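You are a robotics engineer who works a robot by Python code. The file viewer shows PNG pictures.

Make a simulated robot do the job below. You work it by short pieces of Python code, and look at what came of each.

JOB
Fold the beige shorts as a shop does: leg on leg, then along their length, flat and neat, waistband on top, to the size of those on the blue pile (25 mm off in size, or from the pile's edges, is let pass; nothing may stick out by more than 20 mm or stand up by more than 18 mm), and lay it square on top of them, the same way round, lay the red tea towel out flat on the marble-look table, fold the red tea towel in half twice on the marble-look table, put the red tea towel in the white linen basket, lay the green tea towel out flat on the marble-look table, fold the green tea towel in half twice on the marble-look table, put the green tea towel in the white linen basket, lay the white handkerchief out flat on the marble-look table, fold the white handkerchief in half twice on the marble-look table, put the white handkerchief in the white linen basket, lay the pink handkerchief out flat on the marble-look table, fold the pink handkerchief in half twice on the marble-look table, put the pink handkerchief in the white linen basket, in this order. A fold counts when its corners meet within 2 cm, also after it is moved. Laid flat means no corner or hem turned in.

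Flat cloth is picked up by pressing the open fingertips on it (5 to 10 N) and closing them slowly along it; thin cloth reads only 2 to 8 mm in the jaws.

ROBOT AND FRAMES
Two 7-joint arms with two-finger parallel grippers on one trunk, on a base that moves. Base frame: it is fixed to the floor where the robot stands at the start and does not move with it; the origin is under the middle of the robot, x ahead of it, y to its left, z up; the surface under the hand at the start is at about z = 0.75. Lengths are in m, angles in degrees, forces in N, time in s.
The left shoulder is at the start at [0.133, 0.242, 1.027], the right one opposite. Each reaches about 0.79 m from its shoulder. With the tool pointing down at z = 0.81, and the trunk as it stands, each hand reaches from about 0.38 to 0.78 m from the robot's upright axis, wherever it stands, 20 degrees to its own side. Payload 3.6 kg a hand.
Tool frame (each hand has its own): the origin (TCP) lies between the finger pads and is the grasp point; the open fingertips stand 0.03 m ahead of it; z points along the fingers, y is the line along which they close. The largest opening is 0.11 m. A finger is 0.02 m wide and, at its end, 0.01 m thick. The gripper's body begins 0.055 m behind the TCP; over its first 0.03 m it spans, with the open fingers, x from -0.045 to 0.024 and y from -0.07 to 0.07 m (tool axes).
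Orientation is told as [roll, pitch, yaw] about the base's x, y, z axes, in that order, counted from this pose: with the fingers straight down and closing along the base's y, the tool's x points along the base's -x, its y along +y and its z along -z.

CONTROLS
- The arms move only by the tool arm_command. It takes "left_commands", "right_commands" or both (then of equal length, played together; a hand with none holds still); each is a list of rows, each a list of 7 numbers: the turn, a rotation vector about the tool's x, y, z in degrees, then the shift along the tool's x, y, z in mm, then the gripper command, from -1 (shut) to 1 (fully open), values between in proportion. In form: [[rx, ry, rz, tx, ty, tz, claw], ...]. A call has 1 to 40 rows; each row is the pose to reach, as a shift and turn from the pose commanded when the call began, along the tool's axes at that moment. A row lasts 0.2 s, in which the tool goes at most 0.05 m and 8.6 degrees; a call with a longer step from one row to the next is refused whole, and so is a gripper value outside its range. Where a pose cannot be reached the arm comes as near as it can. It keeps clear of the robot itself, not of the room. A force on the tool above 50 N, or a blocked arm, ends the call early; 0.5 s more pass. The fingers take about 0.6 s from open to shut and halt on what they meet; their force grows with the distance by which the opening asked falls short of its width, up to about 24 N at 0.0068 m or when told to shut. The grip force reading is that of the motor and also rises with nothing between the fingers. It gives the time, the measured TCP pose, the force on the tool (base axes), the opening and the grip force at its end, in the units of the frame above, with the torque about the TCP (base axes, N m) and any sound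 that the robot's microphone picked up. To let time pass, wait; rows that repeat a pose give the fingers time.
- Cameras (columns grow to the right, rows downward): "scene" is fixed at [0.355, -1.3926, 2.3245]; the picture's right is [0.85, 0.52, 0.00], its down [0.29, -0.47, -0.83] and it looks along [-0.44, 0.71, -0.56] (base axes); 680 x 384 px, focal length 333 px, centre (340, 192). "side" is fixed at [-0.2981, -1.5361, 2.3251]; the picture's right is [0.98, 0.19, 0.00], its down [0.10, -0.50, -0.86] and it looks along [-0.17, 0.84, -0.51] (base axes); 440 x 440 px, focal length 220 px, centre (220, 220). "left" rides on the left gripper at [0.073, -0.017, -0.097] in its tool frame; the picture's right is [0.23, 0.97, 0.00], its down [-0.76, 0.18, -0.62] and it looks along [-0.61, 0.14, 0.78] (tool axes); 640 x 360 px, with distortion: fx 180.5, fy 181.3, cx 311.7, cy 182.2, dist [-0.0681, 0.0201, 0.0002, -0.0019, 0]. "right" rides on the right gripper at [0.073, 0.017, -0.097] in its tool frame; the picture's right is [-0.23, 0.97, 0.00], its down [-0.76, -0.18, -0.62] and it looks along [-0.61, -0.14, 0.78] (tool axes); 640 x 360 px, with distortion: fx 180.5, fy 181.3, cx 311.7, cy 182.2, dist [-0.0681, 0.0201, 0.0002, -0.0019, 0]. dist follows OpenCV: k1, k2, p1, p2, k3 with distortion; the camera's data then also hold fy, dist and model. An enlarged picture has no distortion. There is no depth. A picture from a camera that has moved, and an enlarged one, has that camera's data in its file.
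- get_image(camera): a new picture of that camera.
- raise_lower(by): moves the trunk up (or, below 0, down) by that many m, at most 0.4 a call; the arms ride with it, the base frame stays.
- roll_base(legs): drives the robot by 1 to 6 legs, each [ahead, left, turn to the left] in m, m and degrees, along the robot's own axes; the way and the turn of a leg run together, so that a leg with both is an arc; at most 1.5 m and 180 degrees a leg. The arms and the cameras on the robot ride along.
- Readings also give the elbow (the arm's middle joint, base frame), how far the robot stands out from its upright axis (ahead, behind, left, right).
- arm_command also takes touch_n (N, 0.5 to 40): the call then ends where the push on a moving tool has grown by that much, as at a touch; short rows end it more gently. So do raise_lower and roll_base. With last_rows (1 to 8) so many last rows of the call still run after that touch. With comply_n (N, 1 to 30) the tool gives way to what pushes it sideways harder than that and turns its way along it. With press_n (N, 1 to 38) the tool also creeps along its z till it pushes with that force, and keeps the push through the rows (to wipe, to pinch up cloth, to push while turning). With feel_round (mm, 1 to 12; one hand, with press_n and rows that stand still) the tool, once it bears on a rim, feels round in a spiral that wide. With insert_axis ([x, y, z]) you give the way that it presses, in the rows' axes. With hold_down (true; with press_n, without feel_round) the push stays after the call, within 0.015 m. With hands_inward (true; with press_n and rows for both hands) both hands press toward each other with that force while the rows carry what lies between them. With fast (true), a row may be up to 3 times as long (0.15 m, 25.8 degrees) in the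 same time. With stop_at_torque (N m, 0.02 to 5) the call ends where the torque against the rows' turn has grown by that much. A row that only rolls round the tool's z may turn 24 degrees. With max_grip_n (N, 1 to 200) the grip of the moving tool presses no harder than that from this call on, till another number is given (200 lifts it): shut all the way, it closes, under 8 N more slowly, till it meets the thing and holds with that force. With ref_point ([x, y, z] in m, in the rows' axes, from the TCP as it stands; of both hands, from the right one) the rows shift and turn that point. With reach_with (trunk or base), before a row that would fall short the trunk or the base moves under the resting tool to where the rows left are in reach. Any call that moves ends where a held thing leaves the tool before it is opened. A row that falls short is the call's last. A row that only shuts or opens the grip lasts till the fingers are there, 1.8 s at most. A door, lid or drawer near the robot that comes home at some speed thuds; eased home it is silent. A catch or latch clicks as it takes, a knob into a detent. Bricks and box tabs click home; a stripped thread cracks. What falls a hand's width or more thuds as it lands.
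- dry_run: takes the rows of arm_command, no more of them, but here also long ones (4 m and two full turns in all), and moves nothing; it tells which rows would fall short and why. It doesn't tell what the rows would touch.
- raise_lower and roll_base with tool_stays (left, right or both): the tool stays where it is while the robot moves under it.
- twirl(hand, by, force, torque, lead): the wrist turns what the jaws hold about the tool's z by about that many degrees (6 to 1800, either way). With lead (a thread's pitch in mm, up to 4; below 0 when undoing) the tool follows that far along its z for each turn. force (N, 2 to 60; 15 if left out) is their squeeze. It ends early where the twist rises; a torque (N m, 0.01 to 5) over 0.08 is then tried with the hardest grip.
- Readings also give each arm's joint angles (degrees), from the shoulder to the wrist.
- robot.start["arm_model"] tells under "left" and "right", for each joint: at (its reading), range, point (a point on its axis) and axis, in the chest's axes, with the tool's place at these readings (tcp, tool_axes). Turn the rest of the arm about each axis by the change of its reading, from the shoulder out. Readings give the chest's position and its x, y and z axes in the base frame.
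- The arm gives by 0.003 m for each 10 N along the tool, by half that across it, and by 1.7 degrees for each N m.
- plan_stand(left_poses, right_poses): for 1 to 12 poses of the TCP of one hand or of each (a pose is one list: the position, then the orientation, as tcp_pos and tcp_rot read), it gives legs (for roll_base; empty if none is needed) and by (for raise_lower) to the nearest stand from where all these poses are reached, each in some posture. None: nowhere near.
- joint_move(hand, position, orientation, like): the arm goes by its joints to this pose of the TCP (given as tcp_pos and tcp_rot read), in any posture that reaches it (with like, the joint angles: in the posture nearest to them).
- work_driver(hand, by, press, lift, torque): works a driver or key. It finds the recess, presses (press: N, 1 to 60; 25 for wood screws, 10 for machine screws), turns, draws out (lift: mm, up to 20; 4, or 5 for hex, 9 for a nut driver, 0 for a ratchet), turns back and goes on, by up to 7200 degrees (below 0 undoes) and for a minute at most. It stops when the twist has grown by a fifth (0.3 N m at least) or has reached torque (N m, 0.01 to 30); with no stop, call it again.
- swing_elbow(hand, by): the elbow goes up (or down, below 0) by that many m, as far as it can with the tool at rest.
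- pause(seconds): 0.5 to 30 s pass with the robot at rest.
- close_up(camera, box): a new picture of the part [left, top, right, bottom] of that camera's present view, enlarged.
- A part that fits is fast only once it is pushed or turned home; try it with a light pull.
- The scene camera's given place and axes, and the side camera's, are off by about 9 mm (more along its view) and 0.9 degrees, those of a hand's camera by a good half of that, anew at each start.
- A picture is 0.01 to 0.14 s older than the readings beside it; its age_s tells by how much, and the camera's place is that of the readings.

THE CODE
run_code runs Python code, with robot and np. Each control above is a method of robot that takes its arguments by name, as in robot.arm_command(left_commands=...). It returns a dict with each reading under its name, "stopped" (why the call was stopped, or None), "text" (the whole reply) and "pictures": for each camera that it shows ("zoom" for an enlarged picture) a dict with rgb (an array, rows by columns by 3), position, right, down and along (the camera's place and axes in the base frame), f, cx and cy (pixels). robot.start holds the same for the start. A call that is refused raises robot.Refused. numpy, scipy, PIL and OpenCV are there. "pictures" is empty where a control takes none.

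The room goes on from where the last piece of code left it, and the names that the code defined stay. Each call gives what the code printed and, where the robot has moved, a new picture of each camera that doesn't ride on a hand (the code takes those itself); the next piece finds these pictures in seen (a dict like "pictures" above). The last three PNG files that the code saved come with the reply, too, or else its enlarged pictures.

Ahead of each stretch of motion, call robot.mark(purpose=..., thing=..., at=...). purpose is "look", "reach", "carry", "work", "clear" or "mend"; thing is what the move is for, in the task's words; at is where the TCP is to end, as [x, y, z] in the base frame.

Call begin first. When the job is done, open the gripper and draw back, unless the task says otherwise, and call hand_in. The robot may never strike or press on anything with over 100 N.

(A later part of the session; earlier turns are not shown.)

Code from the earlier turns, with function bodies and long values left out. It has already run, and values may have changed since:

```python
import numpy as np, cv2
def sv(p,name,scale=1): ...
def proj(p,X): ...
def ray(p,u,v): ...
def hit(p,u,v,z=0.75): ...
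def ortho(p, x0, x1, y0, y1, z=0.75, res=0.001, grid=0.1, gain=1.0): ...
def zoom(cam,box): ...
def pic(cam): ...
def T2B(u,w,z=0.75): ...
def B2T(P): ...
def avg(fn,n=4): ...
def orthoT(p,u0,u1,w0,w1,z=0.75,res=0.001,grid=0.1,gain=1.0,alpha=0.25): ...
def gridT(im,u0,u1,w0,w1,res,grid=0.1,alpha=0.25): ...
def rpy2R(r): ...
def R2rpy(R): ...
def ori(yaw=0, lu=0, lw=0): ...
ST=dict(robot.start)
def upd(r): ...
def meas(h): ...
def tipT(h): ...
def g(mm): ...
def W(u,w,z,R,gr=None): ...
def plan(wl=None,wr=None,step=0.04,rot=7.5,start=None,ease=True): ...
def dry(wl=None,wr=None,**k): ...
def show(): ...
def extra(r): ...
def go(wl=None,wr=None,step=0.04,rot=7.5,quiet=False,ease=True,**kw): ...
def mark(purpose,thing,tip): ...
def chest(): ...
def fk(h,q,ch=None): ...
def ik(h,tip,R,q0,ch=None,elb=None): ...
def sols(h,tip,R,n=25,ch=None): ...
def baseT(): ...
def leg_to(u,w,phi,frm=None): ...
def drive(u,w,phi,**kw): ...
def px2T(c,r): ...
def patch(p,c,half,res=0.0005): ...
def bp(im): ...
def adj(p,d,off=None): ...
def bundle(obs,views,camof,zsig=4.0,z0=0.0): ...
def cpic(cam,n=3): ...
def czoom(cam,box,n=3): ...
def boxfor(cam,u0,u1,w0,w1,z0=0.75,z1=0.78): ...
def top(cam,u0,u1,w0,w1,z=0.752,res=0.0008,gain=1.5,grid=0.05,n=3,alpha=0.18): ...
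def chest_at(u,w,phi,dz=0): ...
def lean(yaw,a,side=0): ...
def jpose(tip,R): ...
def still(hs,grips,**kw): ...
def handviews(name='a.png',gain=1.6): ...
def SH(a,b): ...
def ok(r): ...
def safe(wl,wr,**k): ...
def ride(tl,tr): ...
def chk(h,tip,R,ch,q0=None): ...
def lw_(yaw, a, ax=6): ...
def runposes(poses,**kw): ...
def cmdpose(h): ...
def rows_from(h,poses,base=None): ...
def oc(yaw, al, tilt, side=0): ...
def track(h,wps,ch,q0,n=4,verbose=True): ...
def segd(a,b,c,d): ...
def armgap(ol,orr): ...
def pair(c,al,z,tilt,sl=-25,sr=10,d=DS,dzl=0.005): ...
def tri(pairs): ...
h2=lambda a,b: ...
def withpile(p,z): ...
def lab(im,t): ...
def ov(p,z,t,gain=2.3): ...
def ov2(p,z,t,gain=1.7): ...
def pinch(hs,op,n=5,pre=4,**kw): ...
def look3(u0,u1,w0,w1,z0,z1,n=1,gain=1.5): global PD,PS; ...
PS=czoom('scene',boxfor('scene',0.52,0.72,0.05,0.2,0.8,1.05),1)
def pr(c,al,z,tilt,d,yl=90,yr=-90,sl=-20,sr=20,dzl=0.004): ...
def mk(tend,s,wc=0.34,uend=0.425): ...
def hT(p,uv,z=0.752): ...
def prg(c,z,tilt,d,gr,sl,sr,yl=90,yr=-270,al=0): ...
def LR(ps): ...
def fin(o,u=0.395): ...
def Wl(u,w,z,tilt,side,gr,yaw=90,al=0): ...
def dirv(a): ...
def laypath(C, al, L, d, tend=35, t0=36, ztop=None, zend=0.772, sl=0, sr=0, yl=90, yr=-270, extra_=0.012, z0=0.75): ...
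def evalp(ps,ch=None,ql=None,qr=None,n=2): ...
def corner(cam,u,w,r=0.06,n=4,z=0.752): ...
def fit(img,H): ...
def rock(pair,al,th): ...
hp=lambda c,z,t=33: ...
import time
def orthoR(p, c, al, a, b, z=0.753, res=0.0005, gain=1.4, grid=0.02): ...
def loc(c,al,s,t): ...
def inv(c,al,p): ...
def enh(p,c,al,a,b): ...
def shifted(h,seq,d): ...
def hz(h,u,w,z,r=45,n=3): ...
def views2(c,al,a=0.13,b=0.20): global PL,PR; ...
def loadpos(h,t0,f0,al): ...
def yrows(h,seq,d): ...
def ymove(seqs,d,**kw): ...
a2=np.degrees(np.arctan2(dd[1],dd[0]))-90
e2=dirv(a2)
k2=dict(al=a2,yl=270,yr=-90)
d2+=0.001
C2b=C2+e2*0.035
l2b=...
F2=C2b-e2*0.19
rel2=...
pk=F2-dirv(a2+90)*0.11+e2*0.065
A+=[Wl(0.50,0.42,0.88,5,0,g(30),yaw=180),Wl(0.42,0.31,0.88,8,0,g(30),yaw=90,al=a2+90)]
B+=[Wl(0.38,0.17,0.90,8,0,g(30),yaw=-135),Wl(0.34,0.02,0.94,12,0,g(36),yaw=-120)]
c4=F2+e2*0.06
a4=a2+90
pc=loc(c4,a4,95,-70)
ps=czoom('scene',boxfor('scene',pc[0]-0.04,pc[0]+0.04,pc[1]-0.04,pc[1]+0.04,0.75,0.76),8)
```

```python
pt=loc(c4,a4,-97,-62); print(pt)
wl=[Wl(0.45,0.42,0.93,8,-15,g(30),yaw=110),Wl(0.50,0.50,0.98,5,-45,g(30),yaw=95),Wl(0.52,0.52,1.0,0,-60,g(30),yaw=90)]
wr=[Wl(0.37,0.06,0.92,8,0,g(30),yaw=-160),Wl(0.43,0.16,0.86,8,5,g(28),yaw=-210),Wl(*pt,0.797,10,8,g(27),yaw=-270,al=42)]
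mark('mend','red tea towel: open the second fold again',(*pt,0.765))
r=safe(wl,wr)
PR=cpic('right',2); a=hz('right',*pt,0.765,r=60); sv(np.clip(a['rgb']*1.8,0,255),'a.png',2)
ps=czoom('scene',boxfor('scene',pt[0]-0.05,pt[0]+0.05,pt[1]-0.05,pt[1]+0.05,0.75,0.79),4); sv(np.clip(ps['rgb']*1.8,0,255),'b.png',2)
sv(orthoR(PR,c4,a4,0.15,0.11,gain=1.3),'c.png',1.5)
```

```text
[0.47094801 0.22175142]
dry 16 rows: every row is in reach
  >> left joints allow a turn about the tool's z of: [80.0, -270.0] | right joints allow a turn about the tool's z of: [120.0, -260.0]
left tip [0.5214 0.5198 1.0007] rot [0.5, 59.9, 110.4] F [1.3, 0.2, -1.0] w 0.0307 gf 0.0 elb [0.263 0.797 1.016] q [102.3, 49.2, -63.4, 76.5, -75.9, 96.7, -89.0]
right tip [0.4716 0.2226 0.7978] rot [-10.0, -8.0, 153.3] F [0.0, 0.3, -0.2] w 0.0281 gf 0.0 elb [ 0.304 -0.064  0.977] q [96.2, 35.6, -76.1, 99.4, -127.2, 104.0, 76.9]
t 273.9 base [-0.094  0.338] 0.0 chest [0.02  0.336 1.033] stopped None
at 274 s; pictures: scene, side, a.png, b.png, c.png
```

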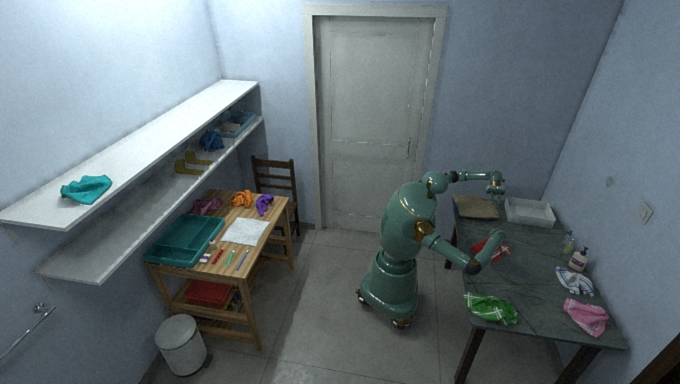

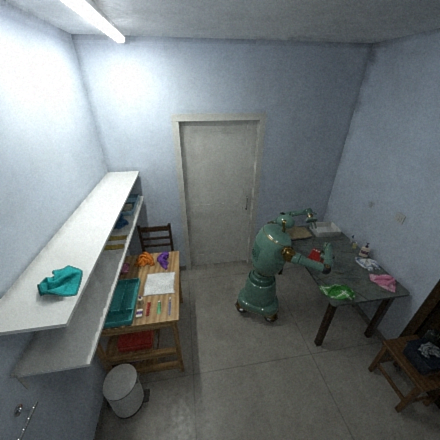

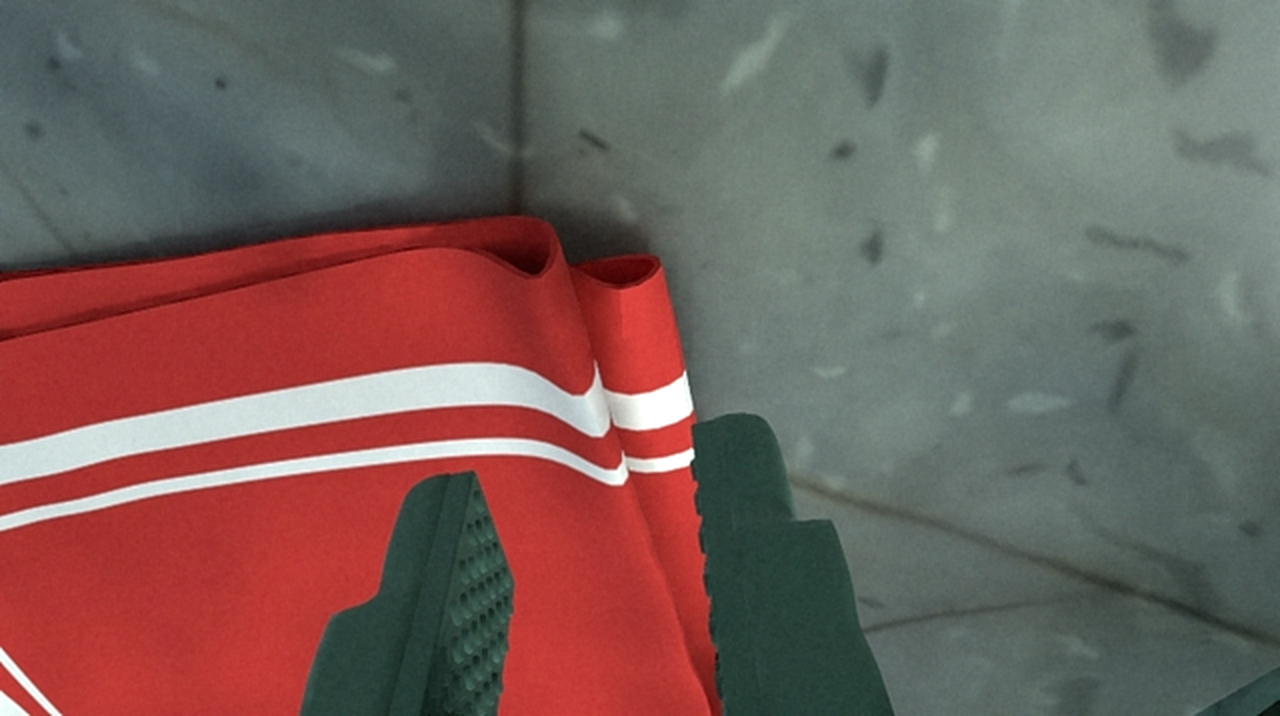

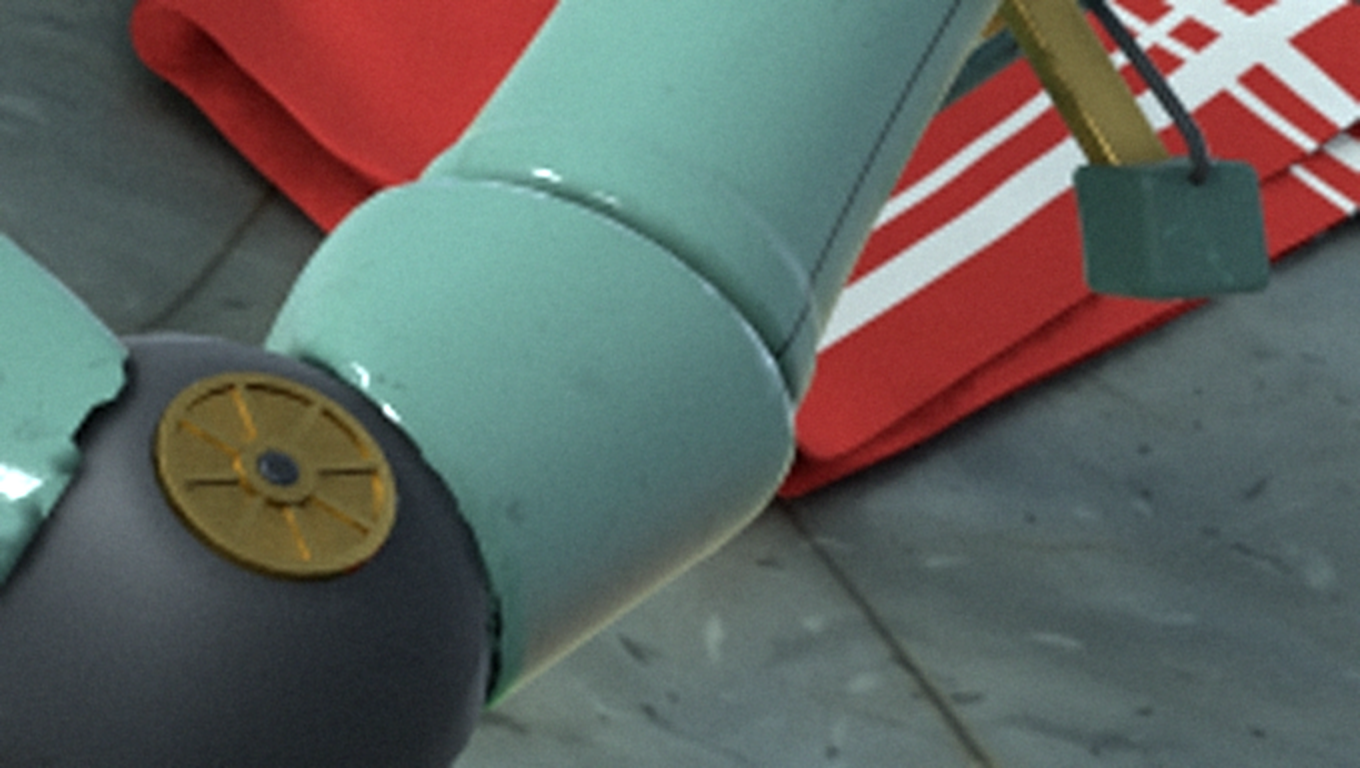

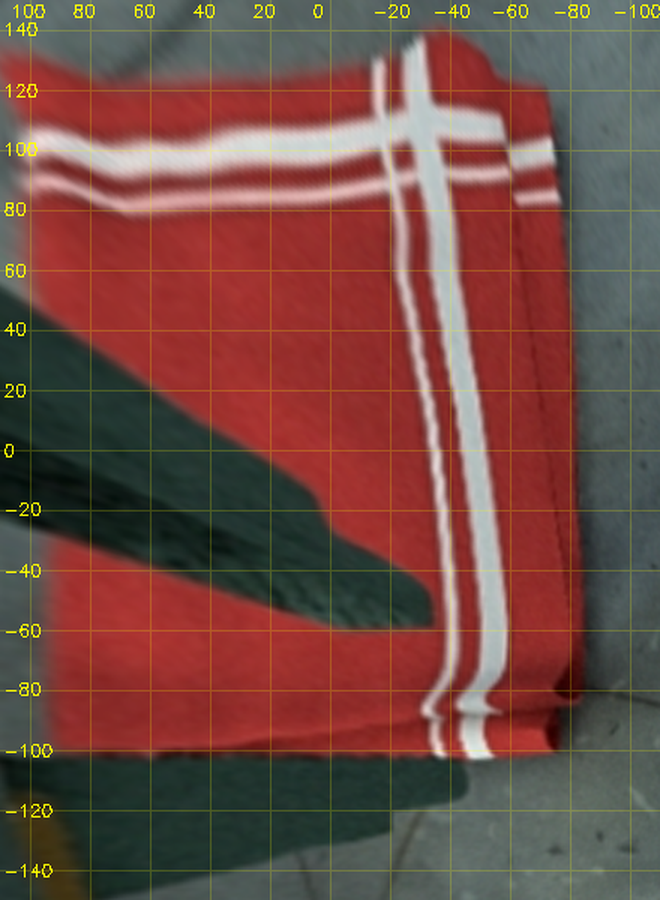

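```python
pt=loc(c4,a4,-86,-61)
r=safe(None,[Wl(*pt,0.778,-4,5,g(23),yaw=-270,al=42),Wl(*pt,0.7615,-9,4,g(22),yaw=-270,al=42)],step=0.015,quiet=True)
r=still(['right'],[g(14),-1]); show()
r=go(None,[Wl(*pt,0.80,0,8,-1,yaw=-270,al=42)],step=0.02)
a=hz('right',*pt,0.78,r=80); sv(np.clip(a['rgb']*1.8,0,255),'a.png',2)
look3(0.35,0.65,0.12,0.45,0.75,0.82); sv(np.clip(a['rgb']*1.8,0,255),'c.png',2)
```

```text
dry 4 rows: every row is in reach
  >> right joints allow a turn about the tool's z of: [120.0, -240.0]
  >> left_mean force: [1.51, 0.08, -1.17] | right_mean force: [0.22, 0.3, -0.24] | right joints allow a turn about the tool's z of: [120.0, -240.0]
left tip [0.5215 0.5199 1.0004] rot [0.5, 59.8, 110.5] F [1.5, 0.0, -1.2] w 0.0307 gf 0.1 elb [0.262 0.798 1.017] q [102.4, 49.3, -63.4, 76.6, -76.0, 96.7, -88.9]
right tip [0.4797 0.2287 0.7619] rot [8.9, -3.9, 151.4] F [0.2, 0.3, -0.4] w 0.0022 gf 23.9 elb [0.339 0.01  0.996] q [102.5, 21.0, -89.6, 79.3, -127.6, 116.1, 68.1]
t 275.8 base [-0.094  0.338] 0.0 chest [0.02  0.336 1.033] stopped None
  >> right joints allow a turn about the tool's z of: [120.0, -250.0]
left tip [0.5215 0.5199 1.0004] rot [0.5, 59.8, 110.5] F [1.5, -0.1, -0.8] w 0.0307 gf 0.0 elb [0.262 0.798 1.016] q [102.4, 49.3, -63.4, 76.6, -76.0, 96.7, -88.9]
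right tip [0.4784 0.2297 0.8   ] rot [-0.2, -7.7, 152.3] F [0.3, 0.1, -0.5] w 0.0022 gf 24.0 elb [ 0.327 -0.026  0.999] q [102.1, 27.9, -82.2, 88.1, -125.3, 112.4, 71.0]
t 277.1 base [-0.094  0.338] 0.0 chest [0.02  0.336 1.033] stopped None
at 277 s; pictures: scene, side, a.png, b.png, c.png
```

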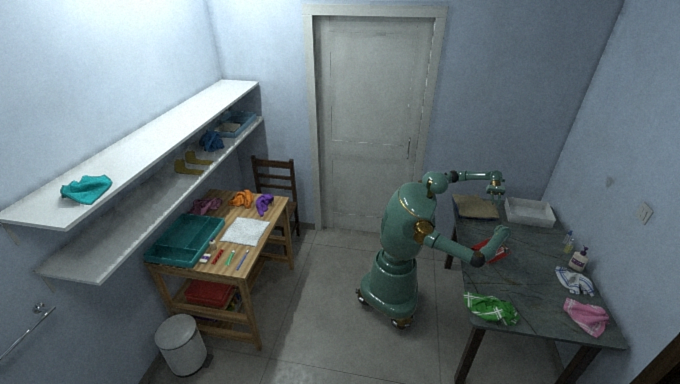

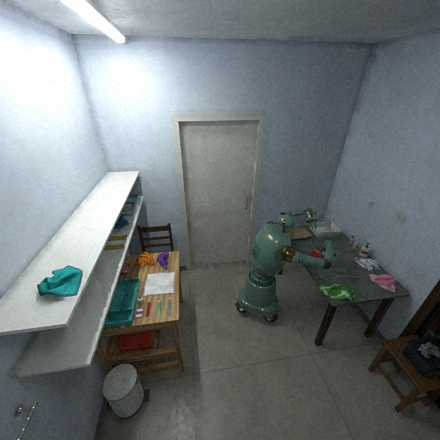

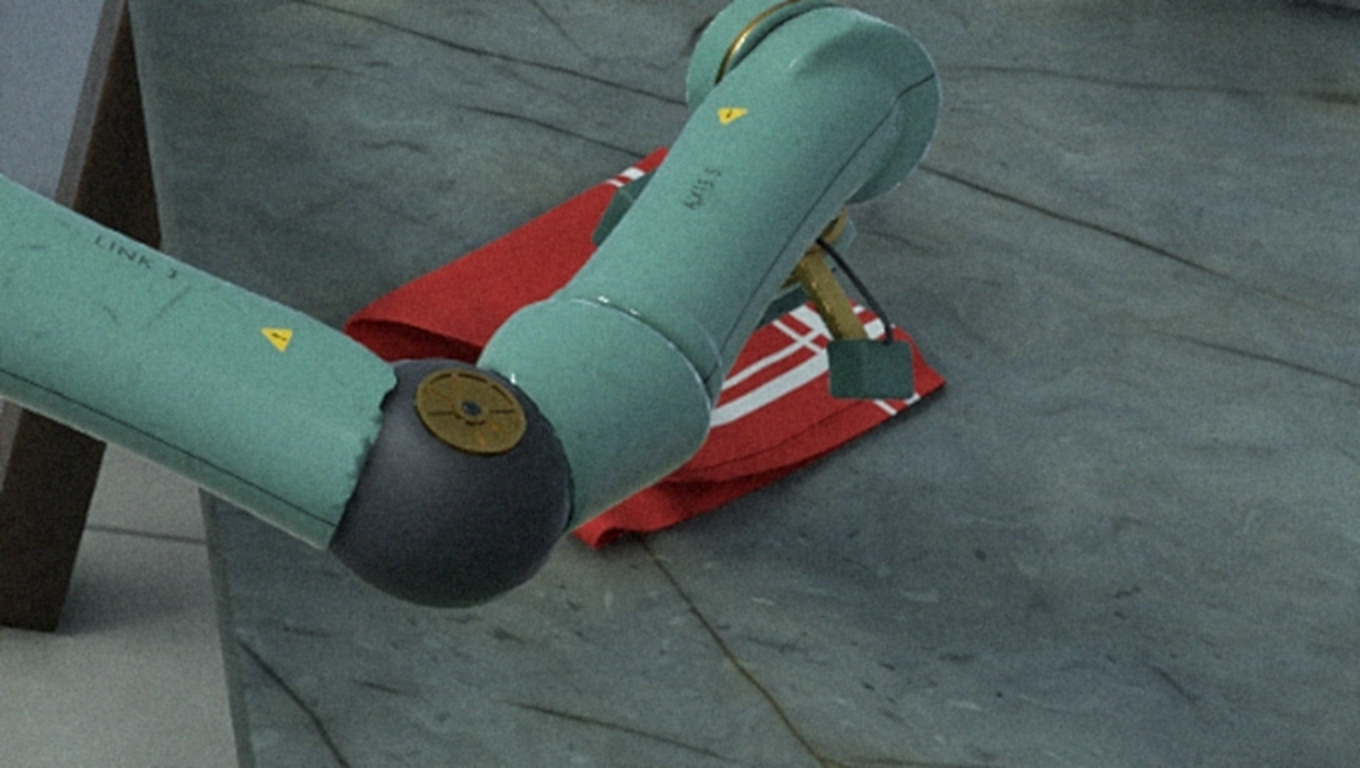

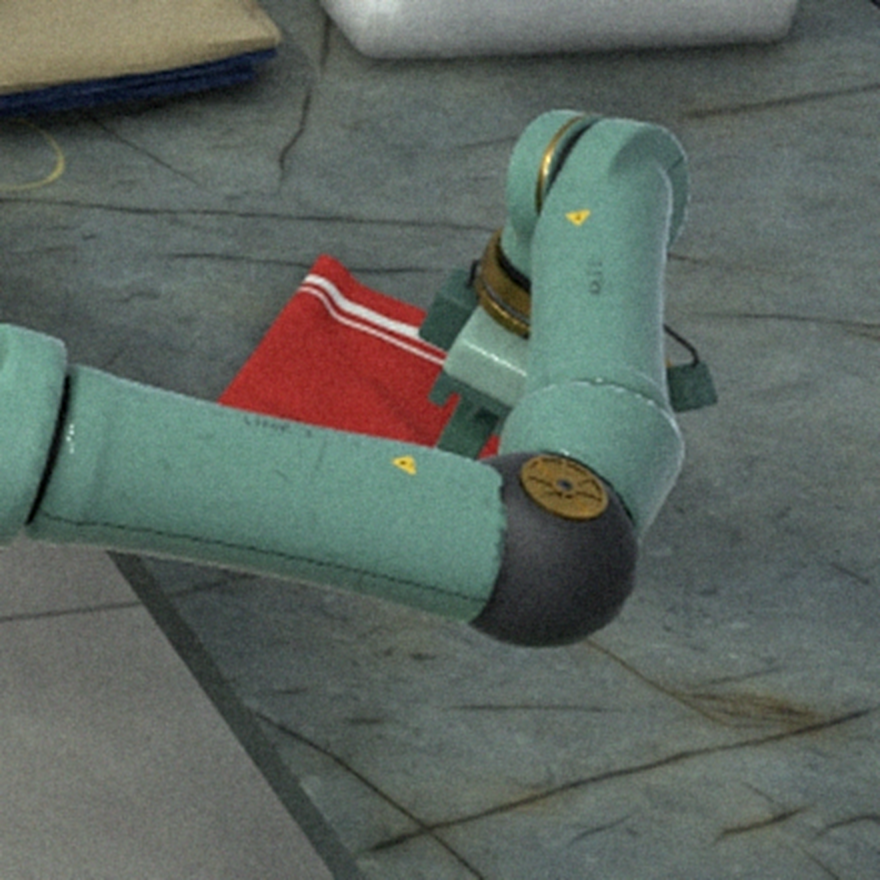

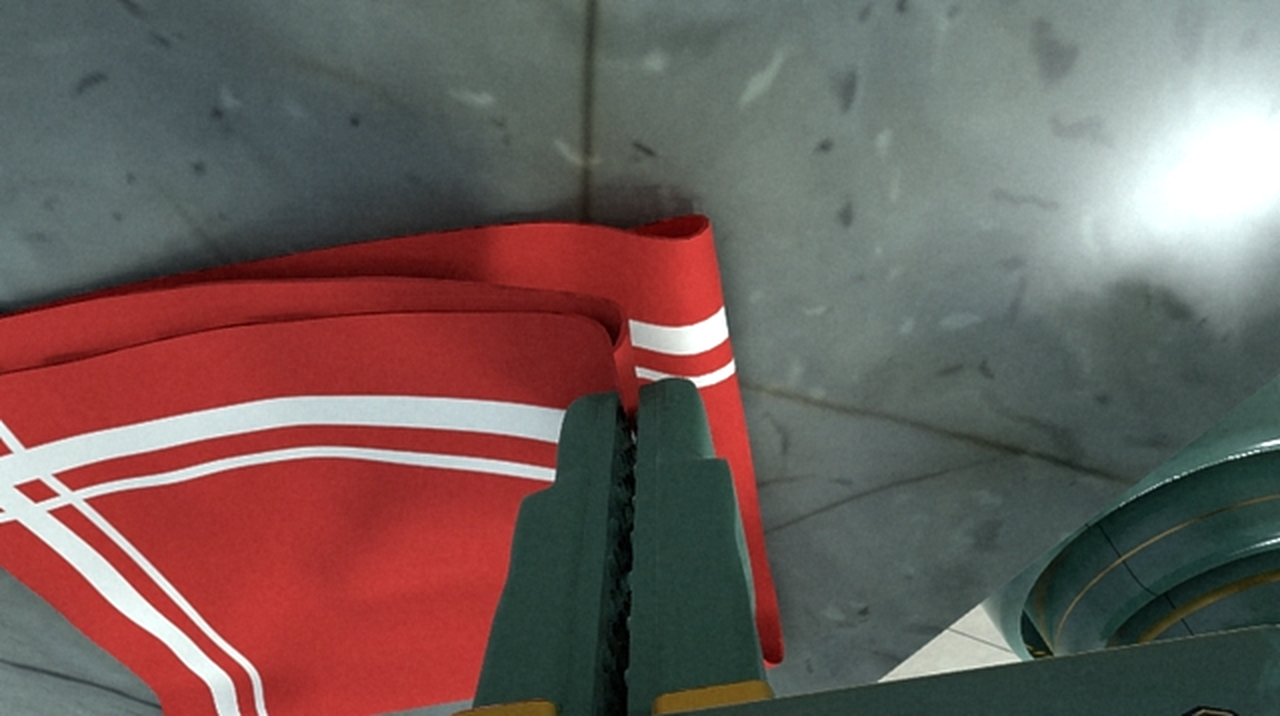

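```python
wr=[Wl(0.50,0.24,0.92,8,0,-1,yaw=-270,al=35),Wl(0.515,0.23,1.05,18,-12,-1,yaw=-270,al=18),Wl(0.53,0.20,1.165,28,-20,-1,yaw=-270,al=0)]
r=safe(None,wr,step=0.035)
if r:
    time.sleep(1.0)
    look3(0.38,0.68,0.05,0.5,0.75,1.17)
    PL=cpic('left',1); PR=cpic('right',1); sv(np.clip(np.vstack([PL['rgb'],PR['rgb']])*1.4,0,255),'c.png',2)
```

```text
dry 12 rows: every row is in reach
  >> right joints allow a turn about the tool's z of: [90.0, -270.0]
left tip [0.5215 0.5199 1.0004] rot [0.5, 59.8, 110.5] F [1.5, 0.2, -1.0] w 0.0307 gf 0.2 elb [0.262 0.798 1.016] q [102.4, 49.3, -63.4, 76.6, -76.0, 96.7, -88.9]
right tip [0.5307 0.199  1.1646] rot [-29.1, 17.3, 100.4] F [0.3, 0.0, -1.1] w 0.0022 gf 24.2 elb [0.269 0.063 1.237] q [151.5, 11.1, -97.2, 64.1, -140.4, 139.0, 87.1]
t 280.1 base [-0.094  0.338] 0.0 chest [0.02  0.336 1.033] stopped None
at 284 s; pictures: scene, side, a.png, b.png, c.png
```

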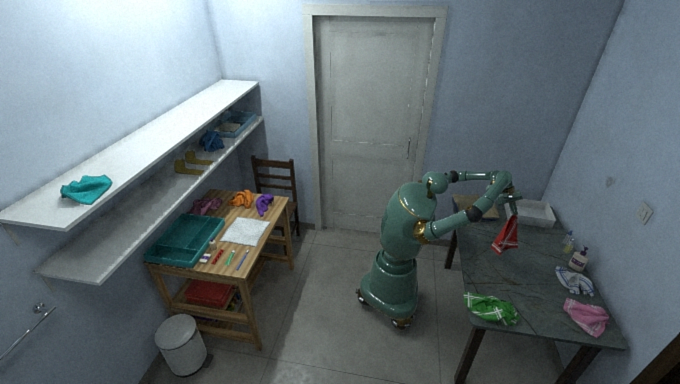

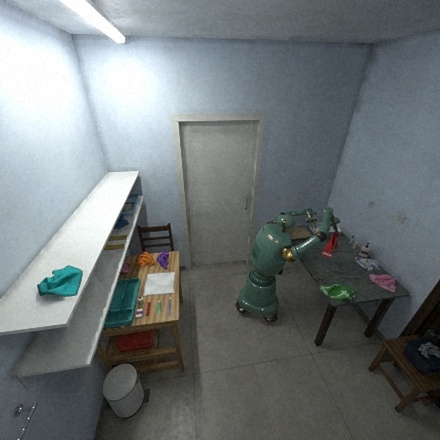

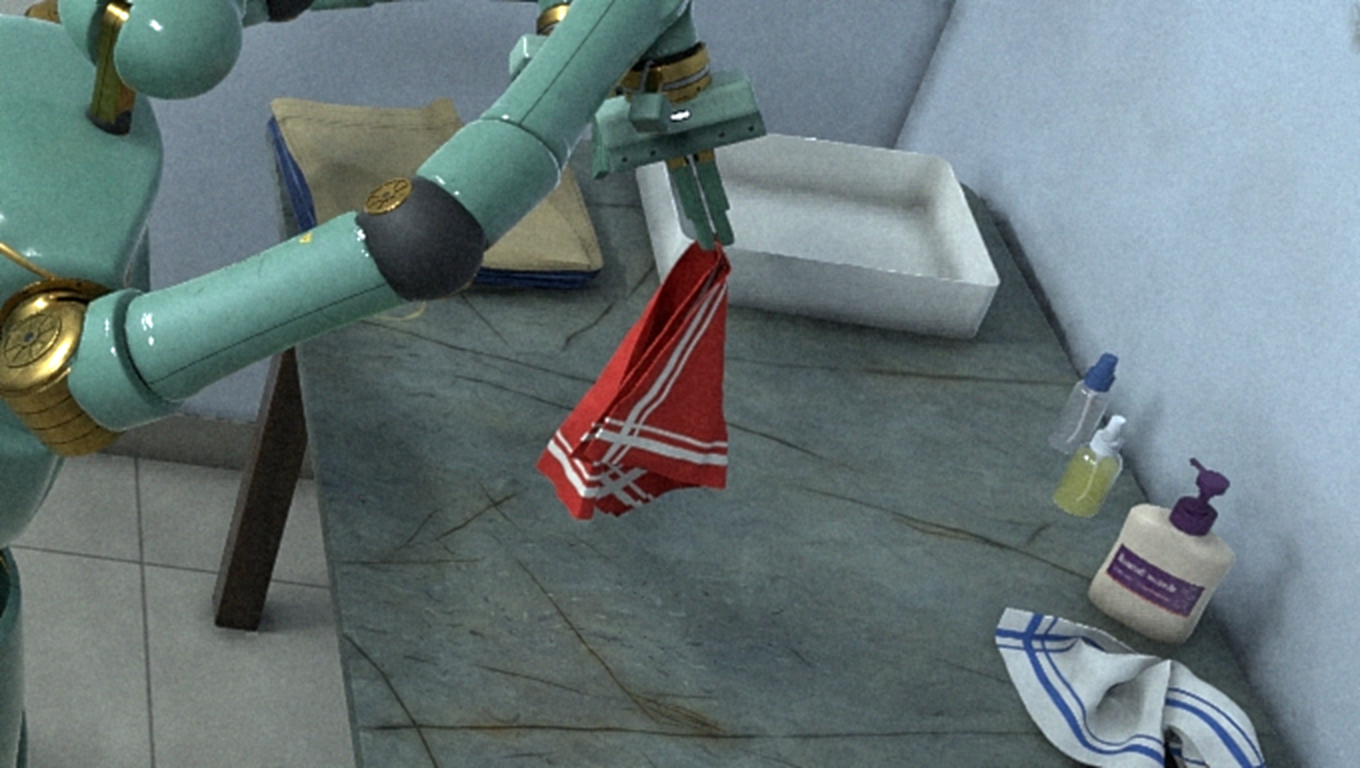

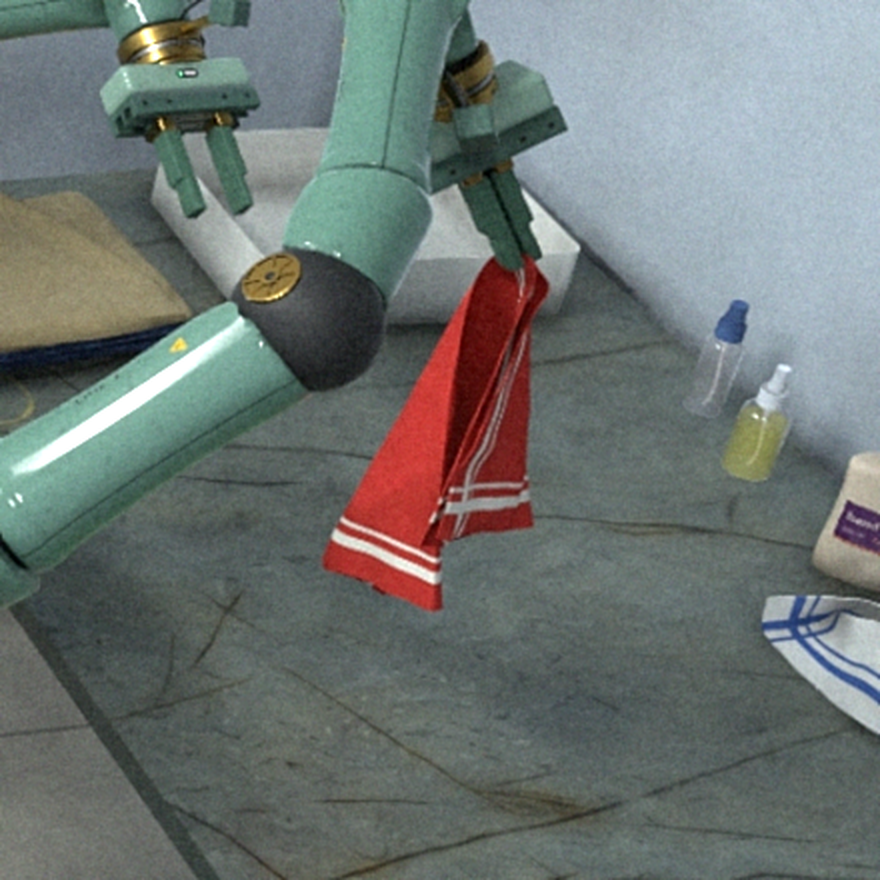

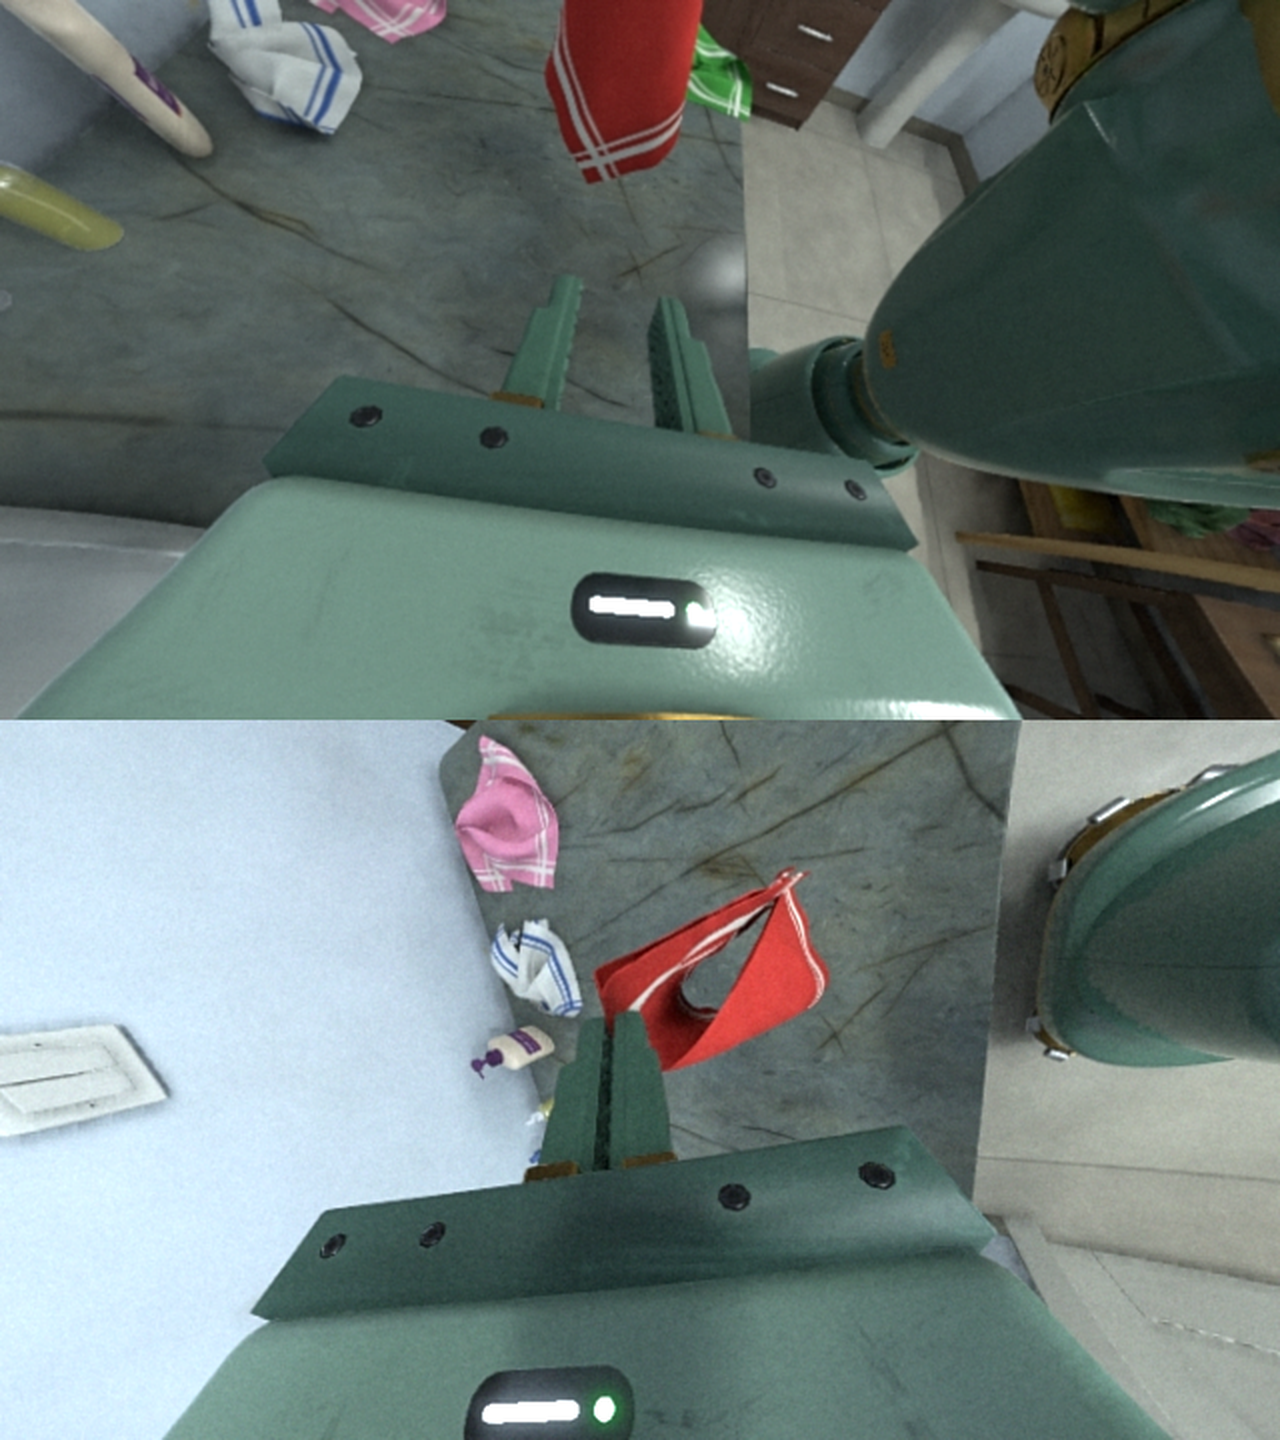

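```python
wr=[W(0.53,0.20,1.175,ori(y,24,lw),-1) for y,lw in((-225,-10),(-180,0),(-135,8),(-100,12))]
wl=[Wl(0.53,0.49,0.985,0,-62,g(32)),Wl(0.54,0.46,0.97,0,-66,g(32)),Wl(0.55,0.43,0.955,0,-70,g(32)),Wl(0.56,0.41,0.945,0,-72,g(32))]
r=safe(wl,wr,rot=8)
if r:
    time.sleep(1.5)
    look3(0.38,0.68,0.05,0.5,0.75,1.17)
    PL=cpic('left',1); PR=cpic('right',1); sv(np.clip(np.vstack([PL['rgb'],PR['rgb']])*1.4,0,255),'c.png',2)
```

```text
dry 23 rows: every row is in reach
  >> left joints allow a turn about the tool's z of: [80.0, -300.0] | right joints allow a turn about the tool's z of: [250.0, -100.0]
left tip [0.5597 0.4093 0.9449] rot [-0.8, 72.1, 109.3] F [1.8, 0.0, -1.5] w 0.0307 gf 0.1 elb [0.3   0.736 0.956] q [90.1, 34.9, -59.0, 71.4, -70.1, 79.2, -89.0]
right tip [0.53   0.2002 1.1746] rot [22.6, 15.3, -76.9] F [0.1, -0.1, -0.8] w 0.0022 gf 24.4 elb [ 0.255 -0.014  1.226] q [151.4, 25.5, -94.1, 67.6, -104.6, 112.2, -70.7]
t 288.8 base [-0.094  0.338] 0.0 chest [0.021 0.336 1.033] stopped None
at 291 s; pictures: scene, side, a.png, b.png, c.png
```

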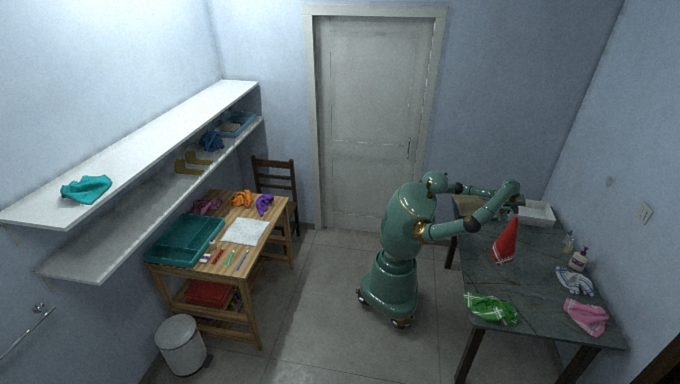

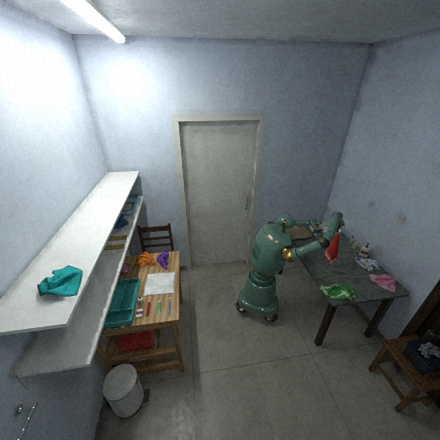

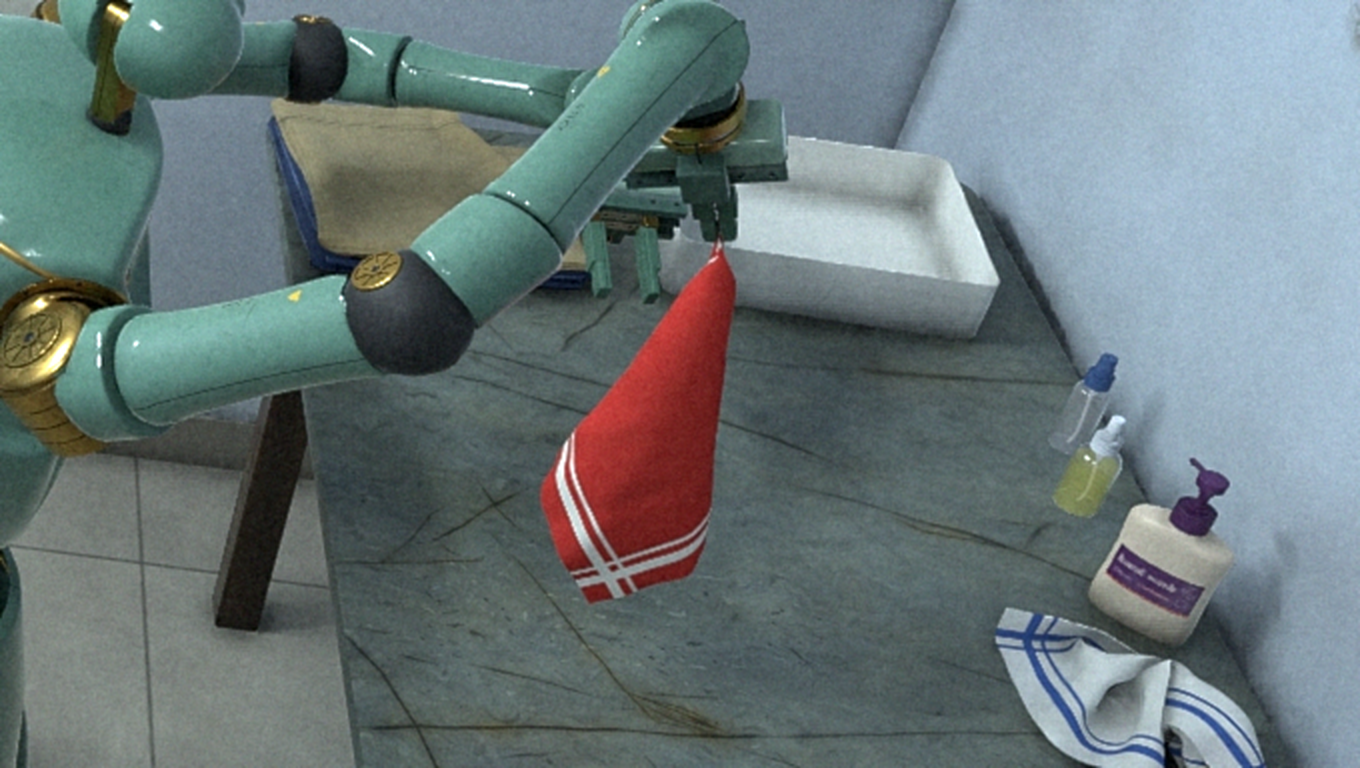

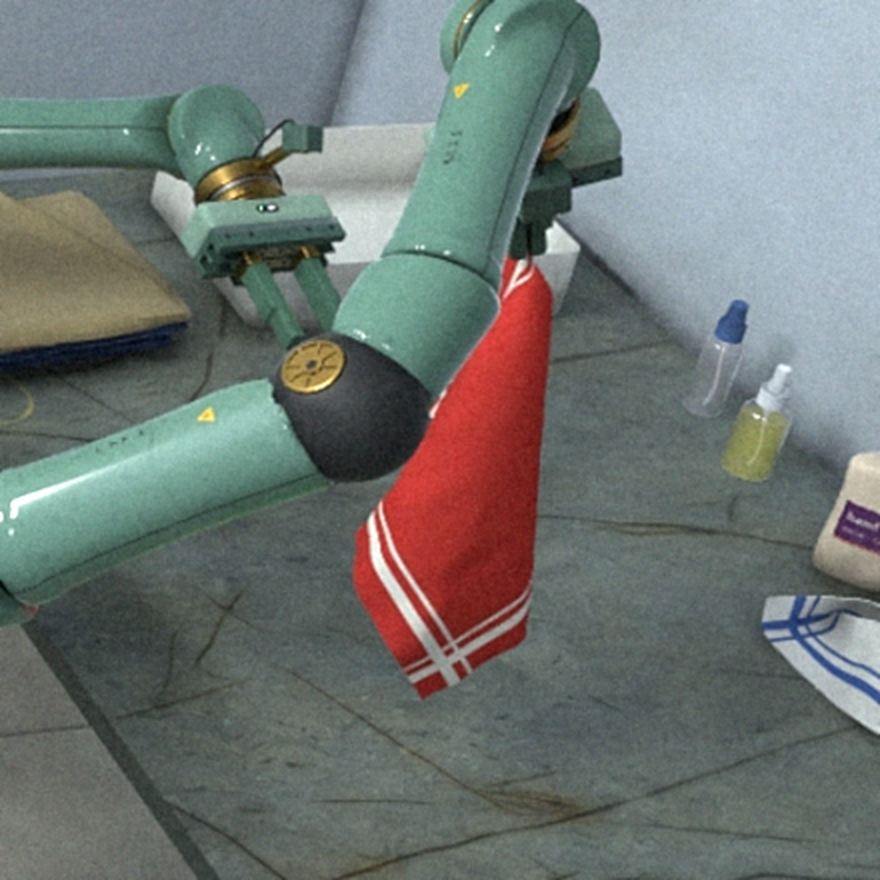

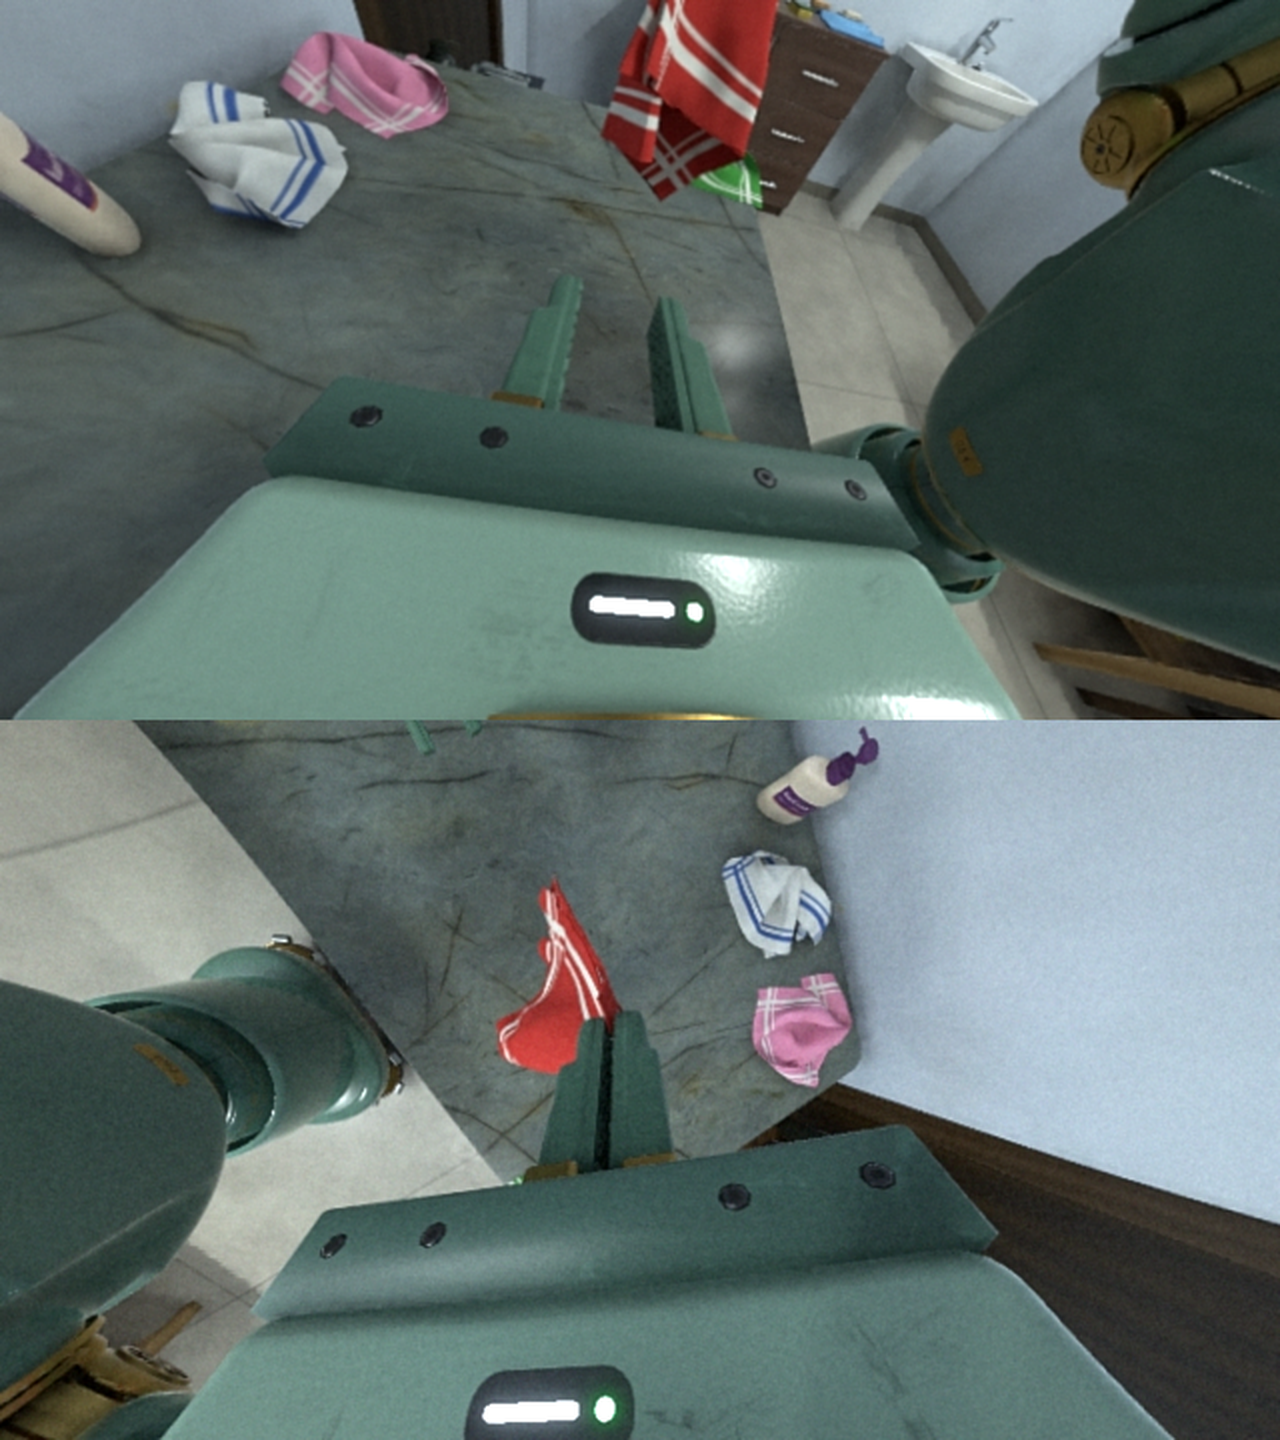

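```python
ZL=czoom('left',[240,0,440,112],2); ZR=czoom('right',[200,60,400,172],2)
sv(np.clip(ZL['rgb']*1.6,0,255),'a.png',2); sv(np.clip(ZR['rgb']*1.4,0,255),'b.png',2)
print(ZL['rgb'].shape,B2T(ZL['position']),B2T(ZR['position']))
```

```text
(358, 640, 3) [0.57236172 0.50954304 1.05668664] [0.50224448 0.24093983 1.31290859]
at 291 s; pictures: a.png, b.png
```

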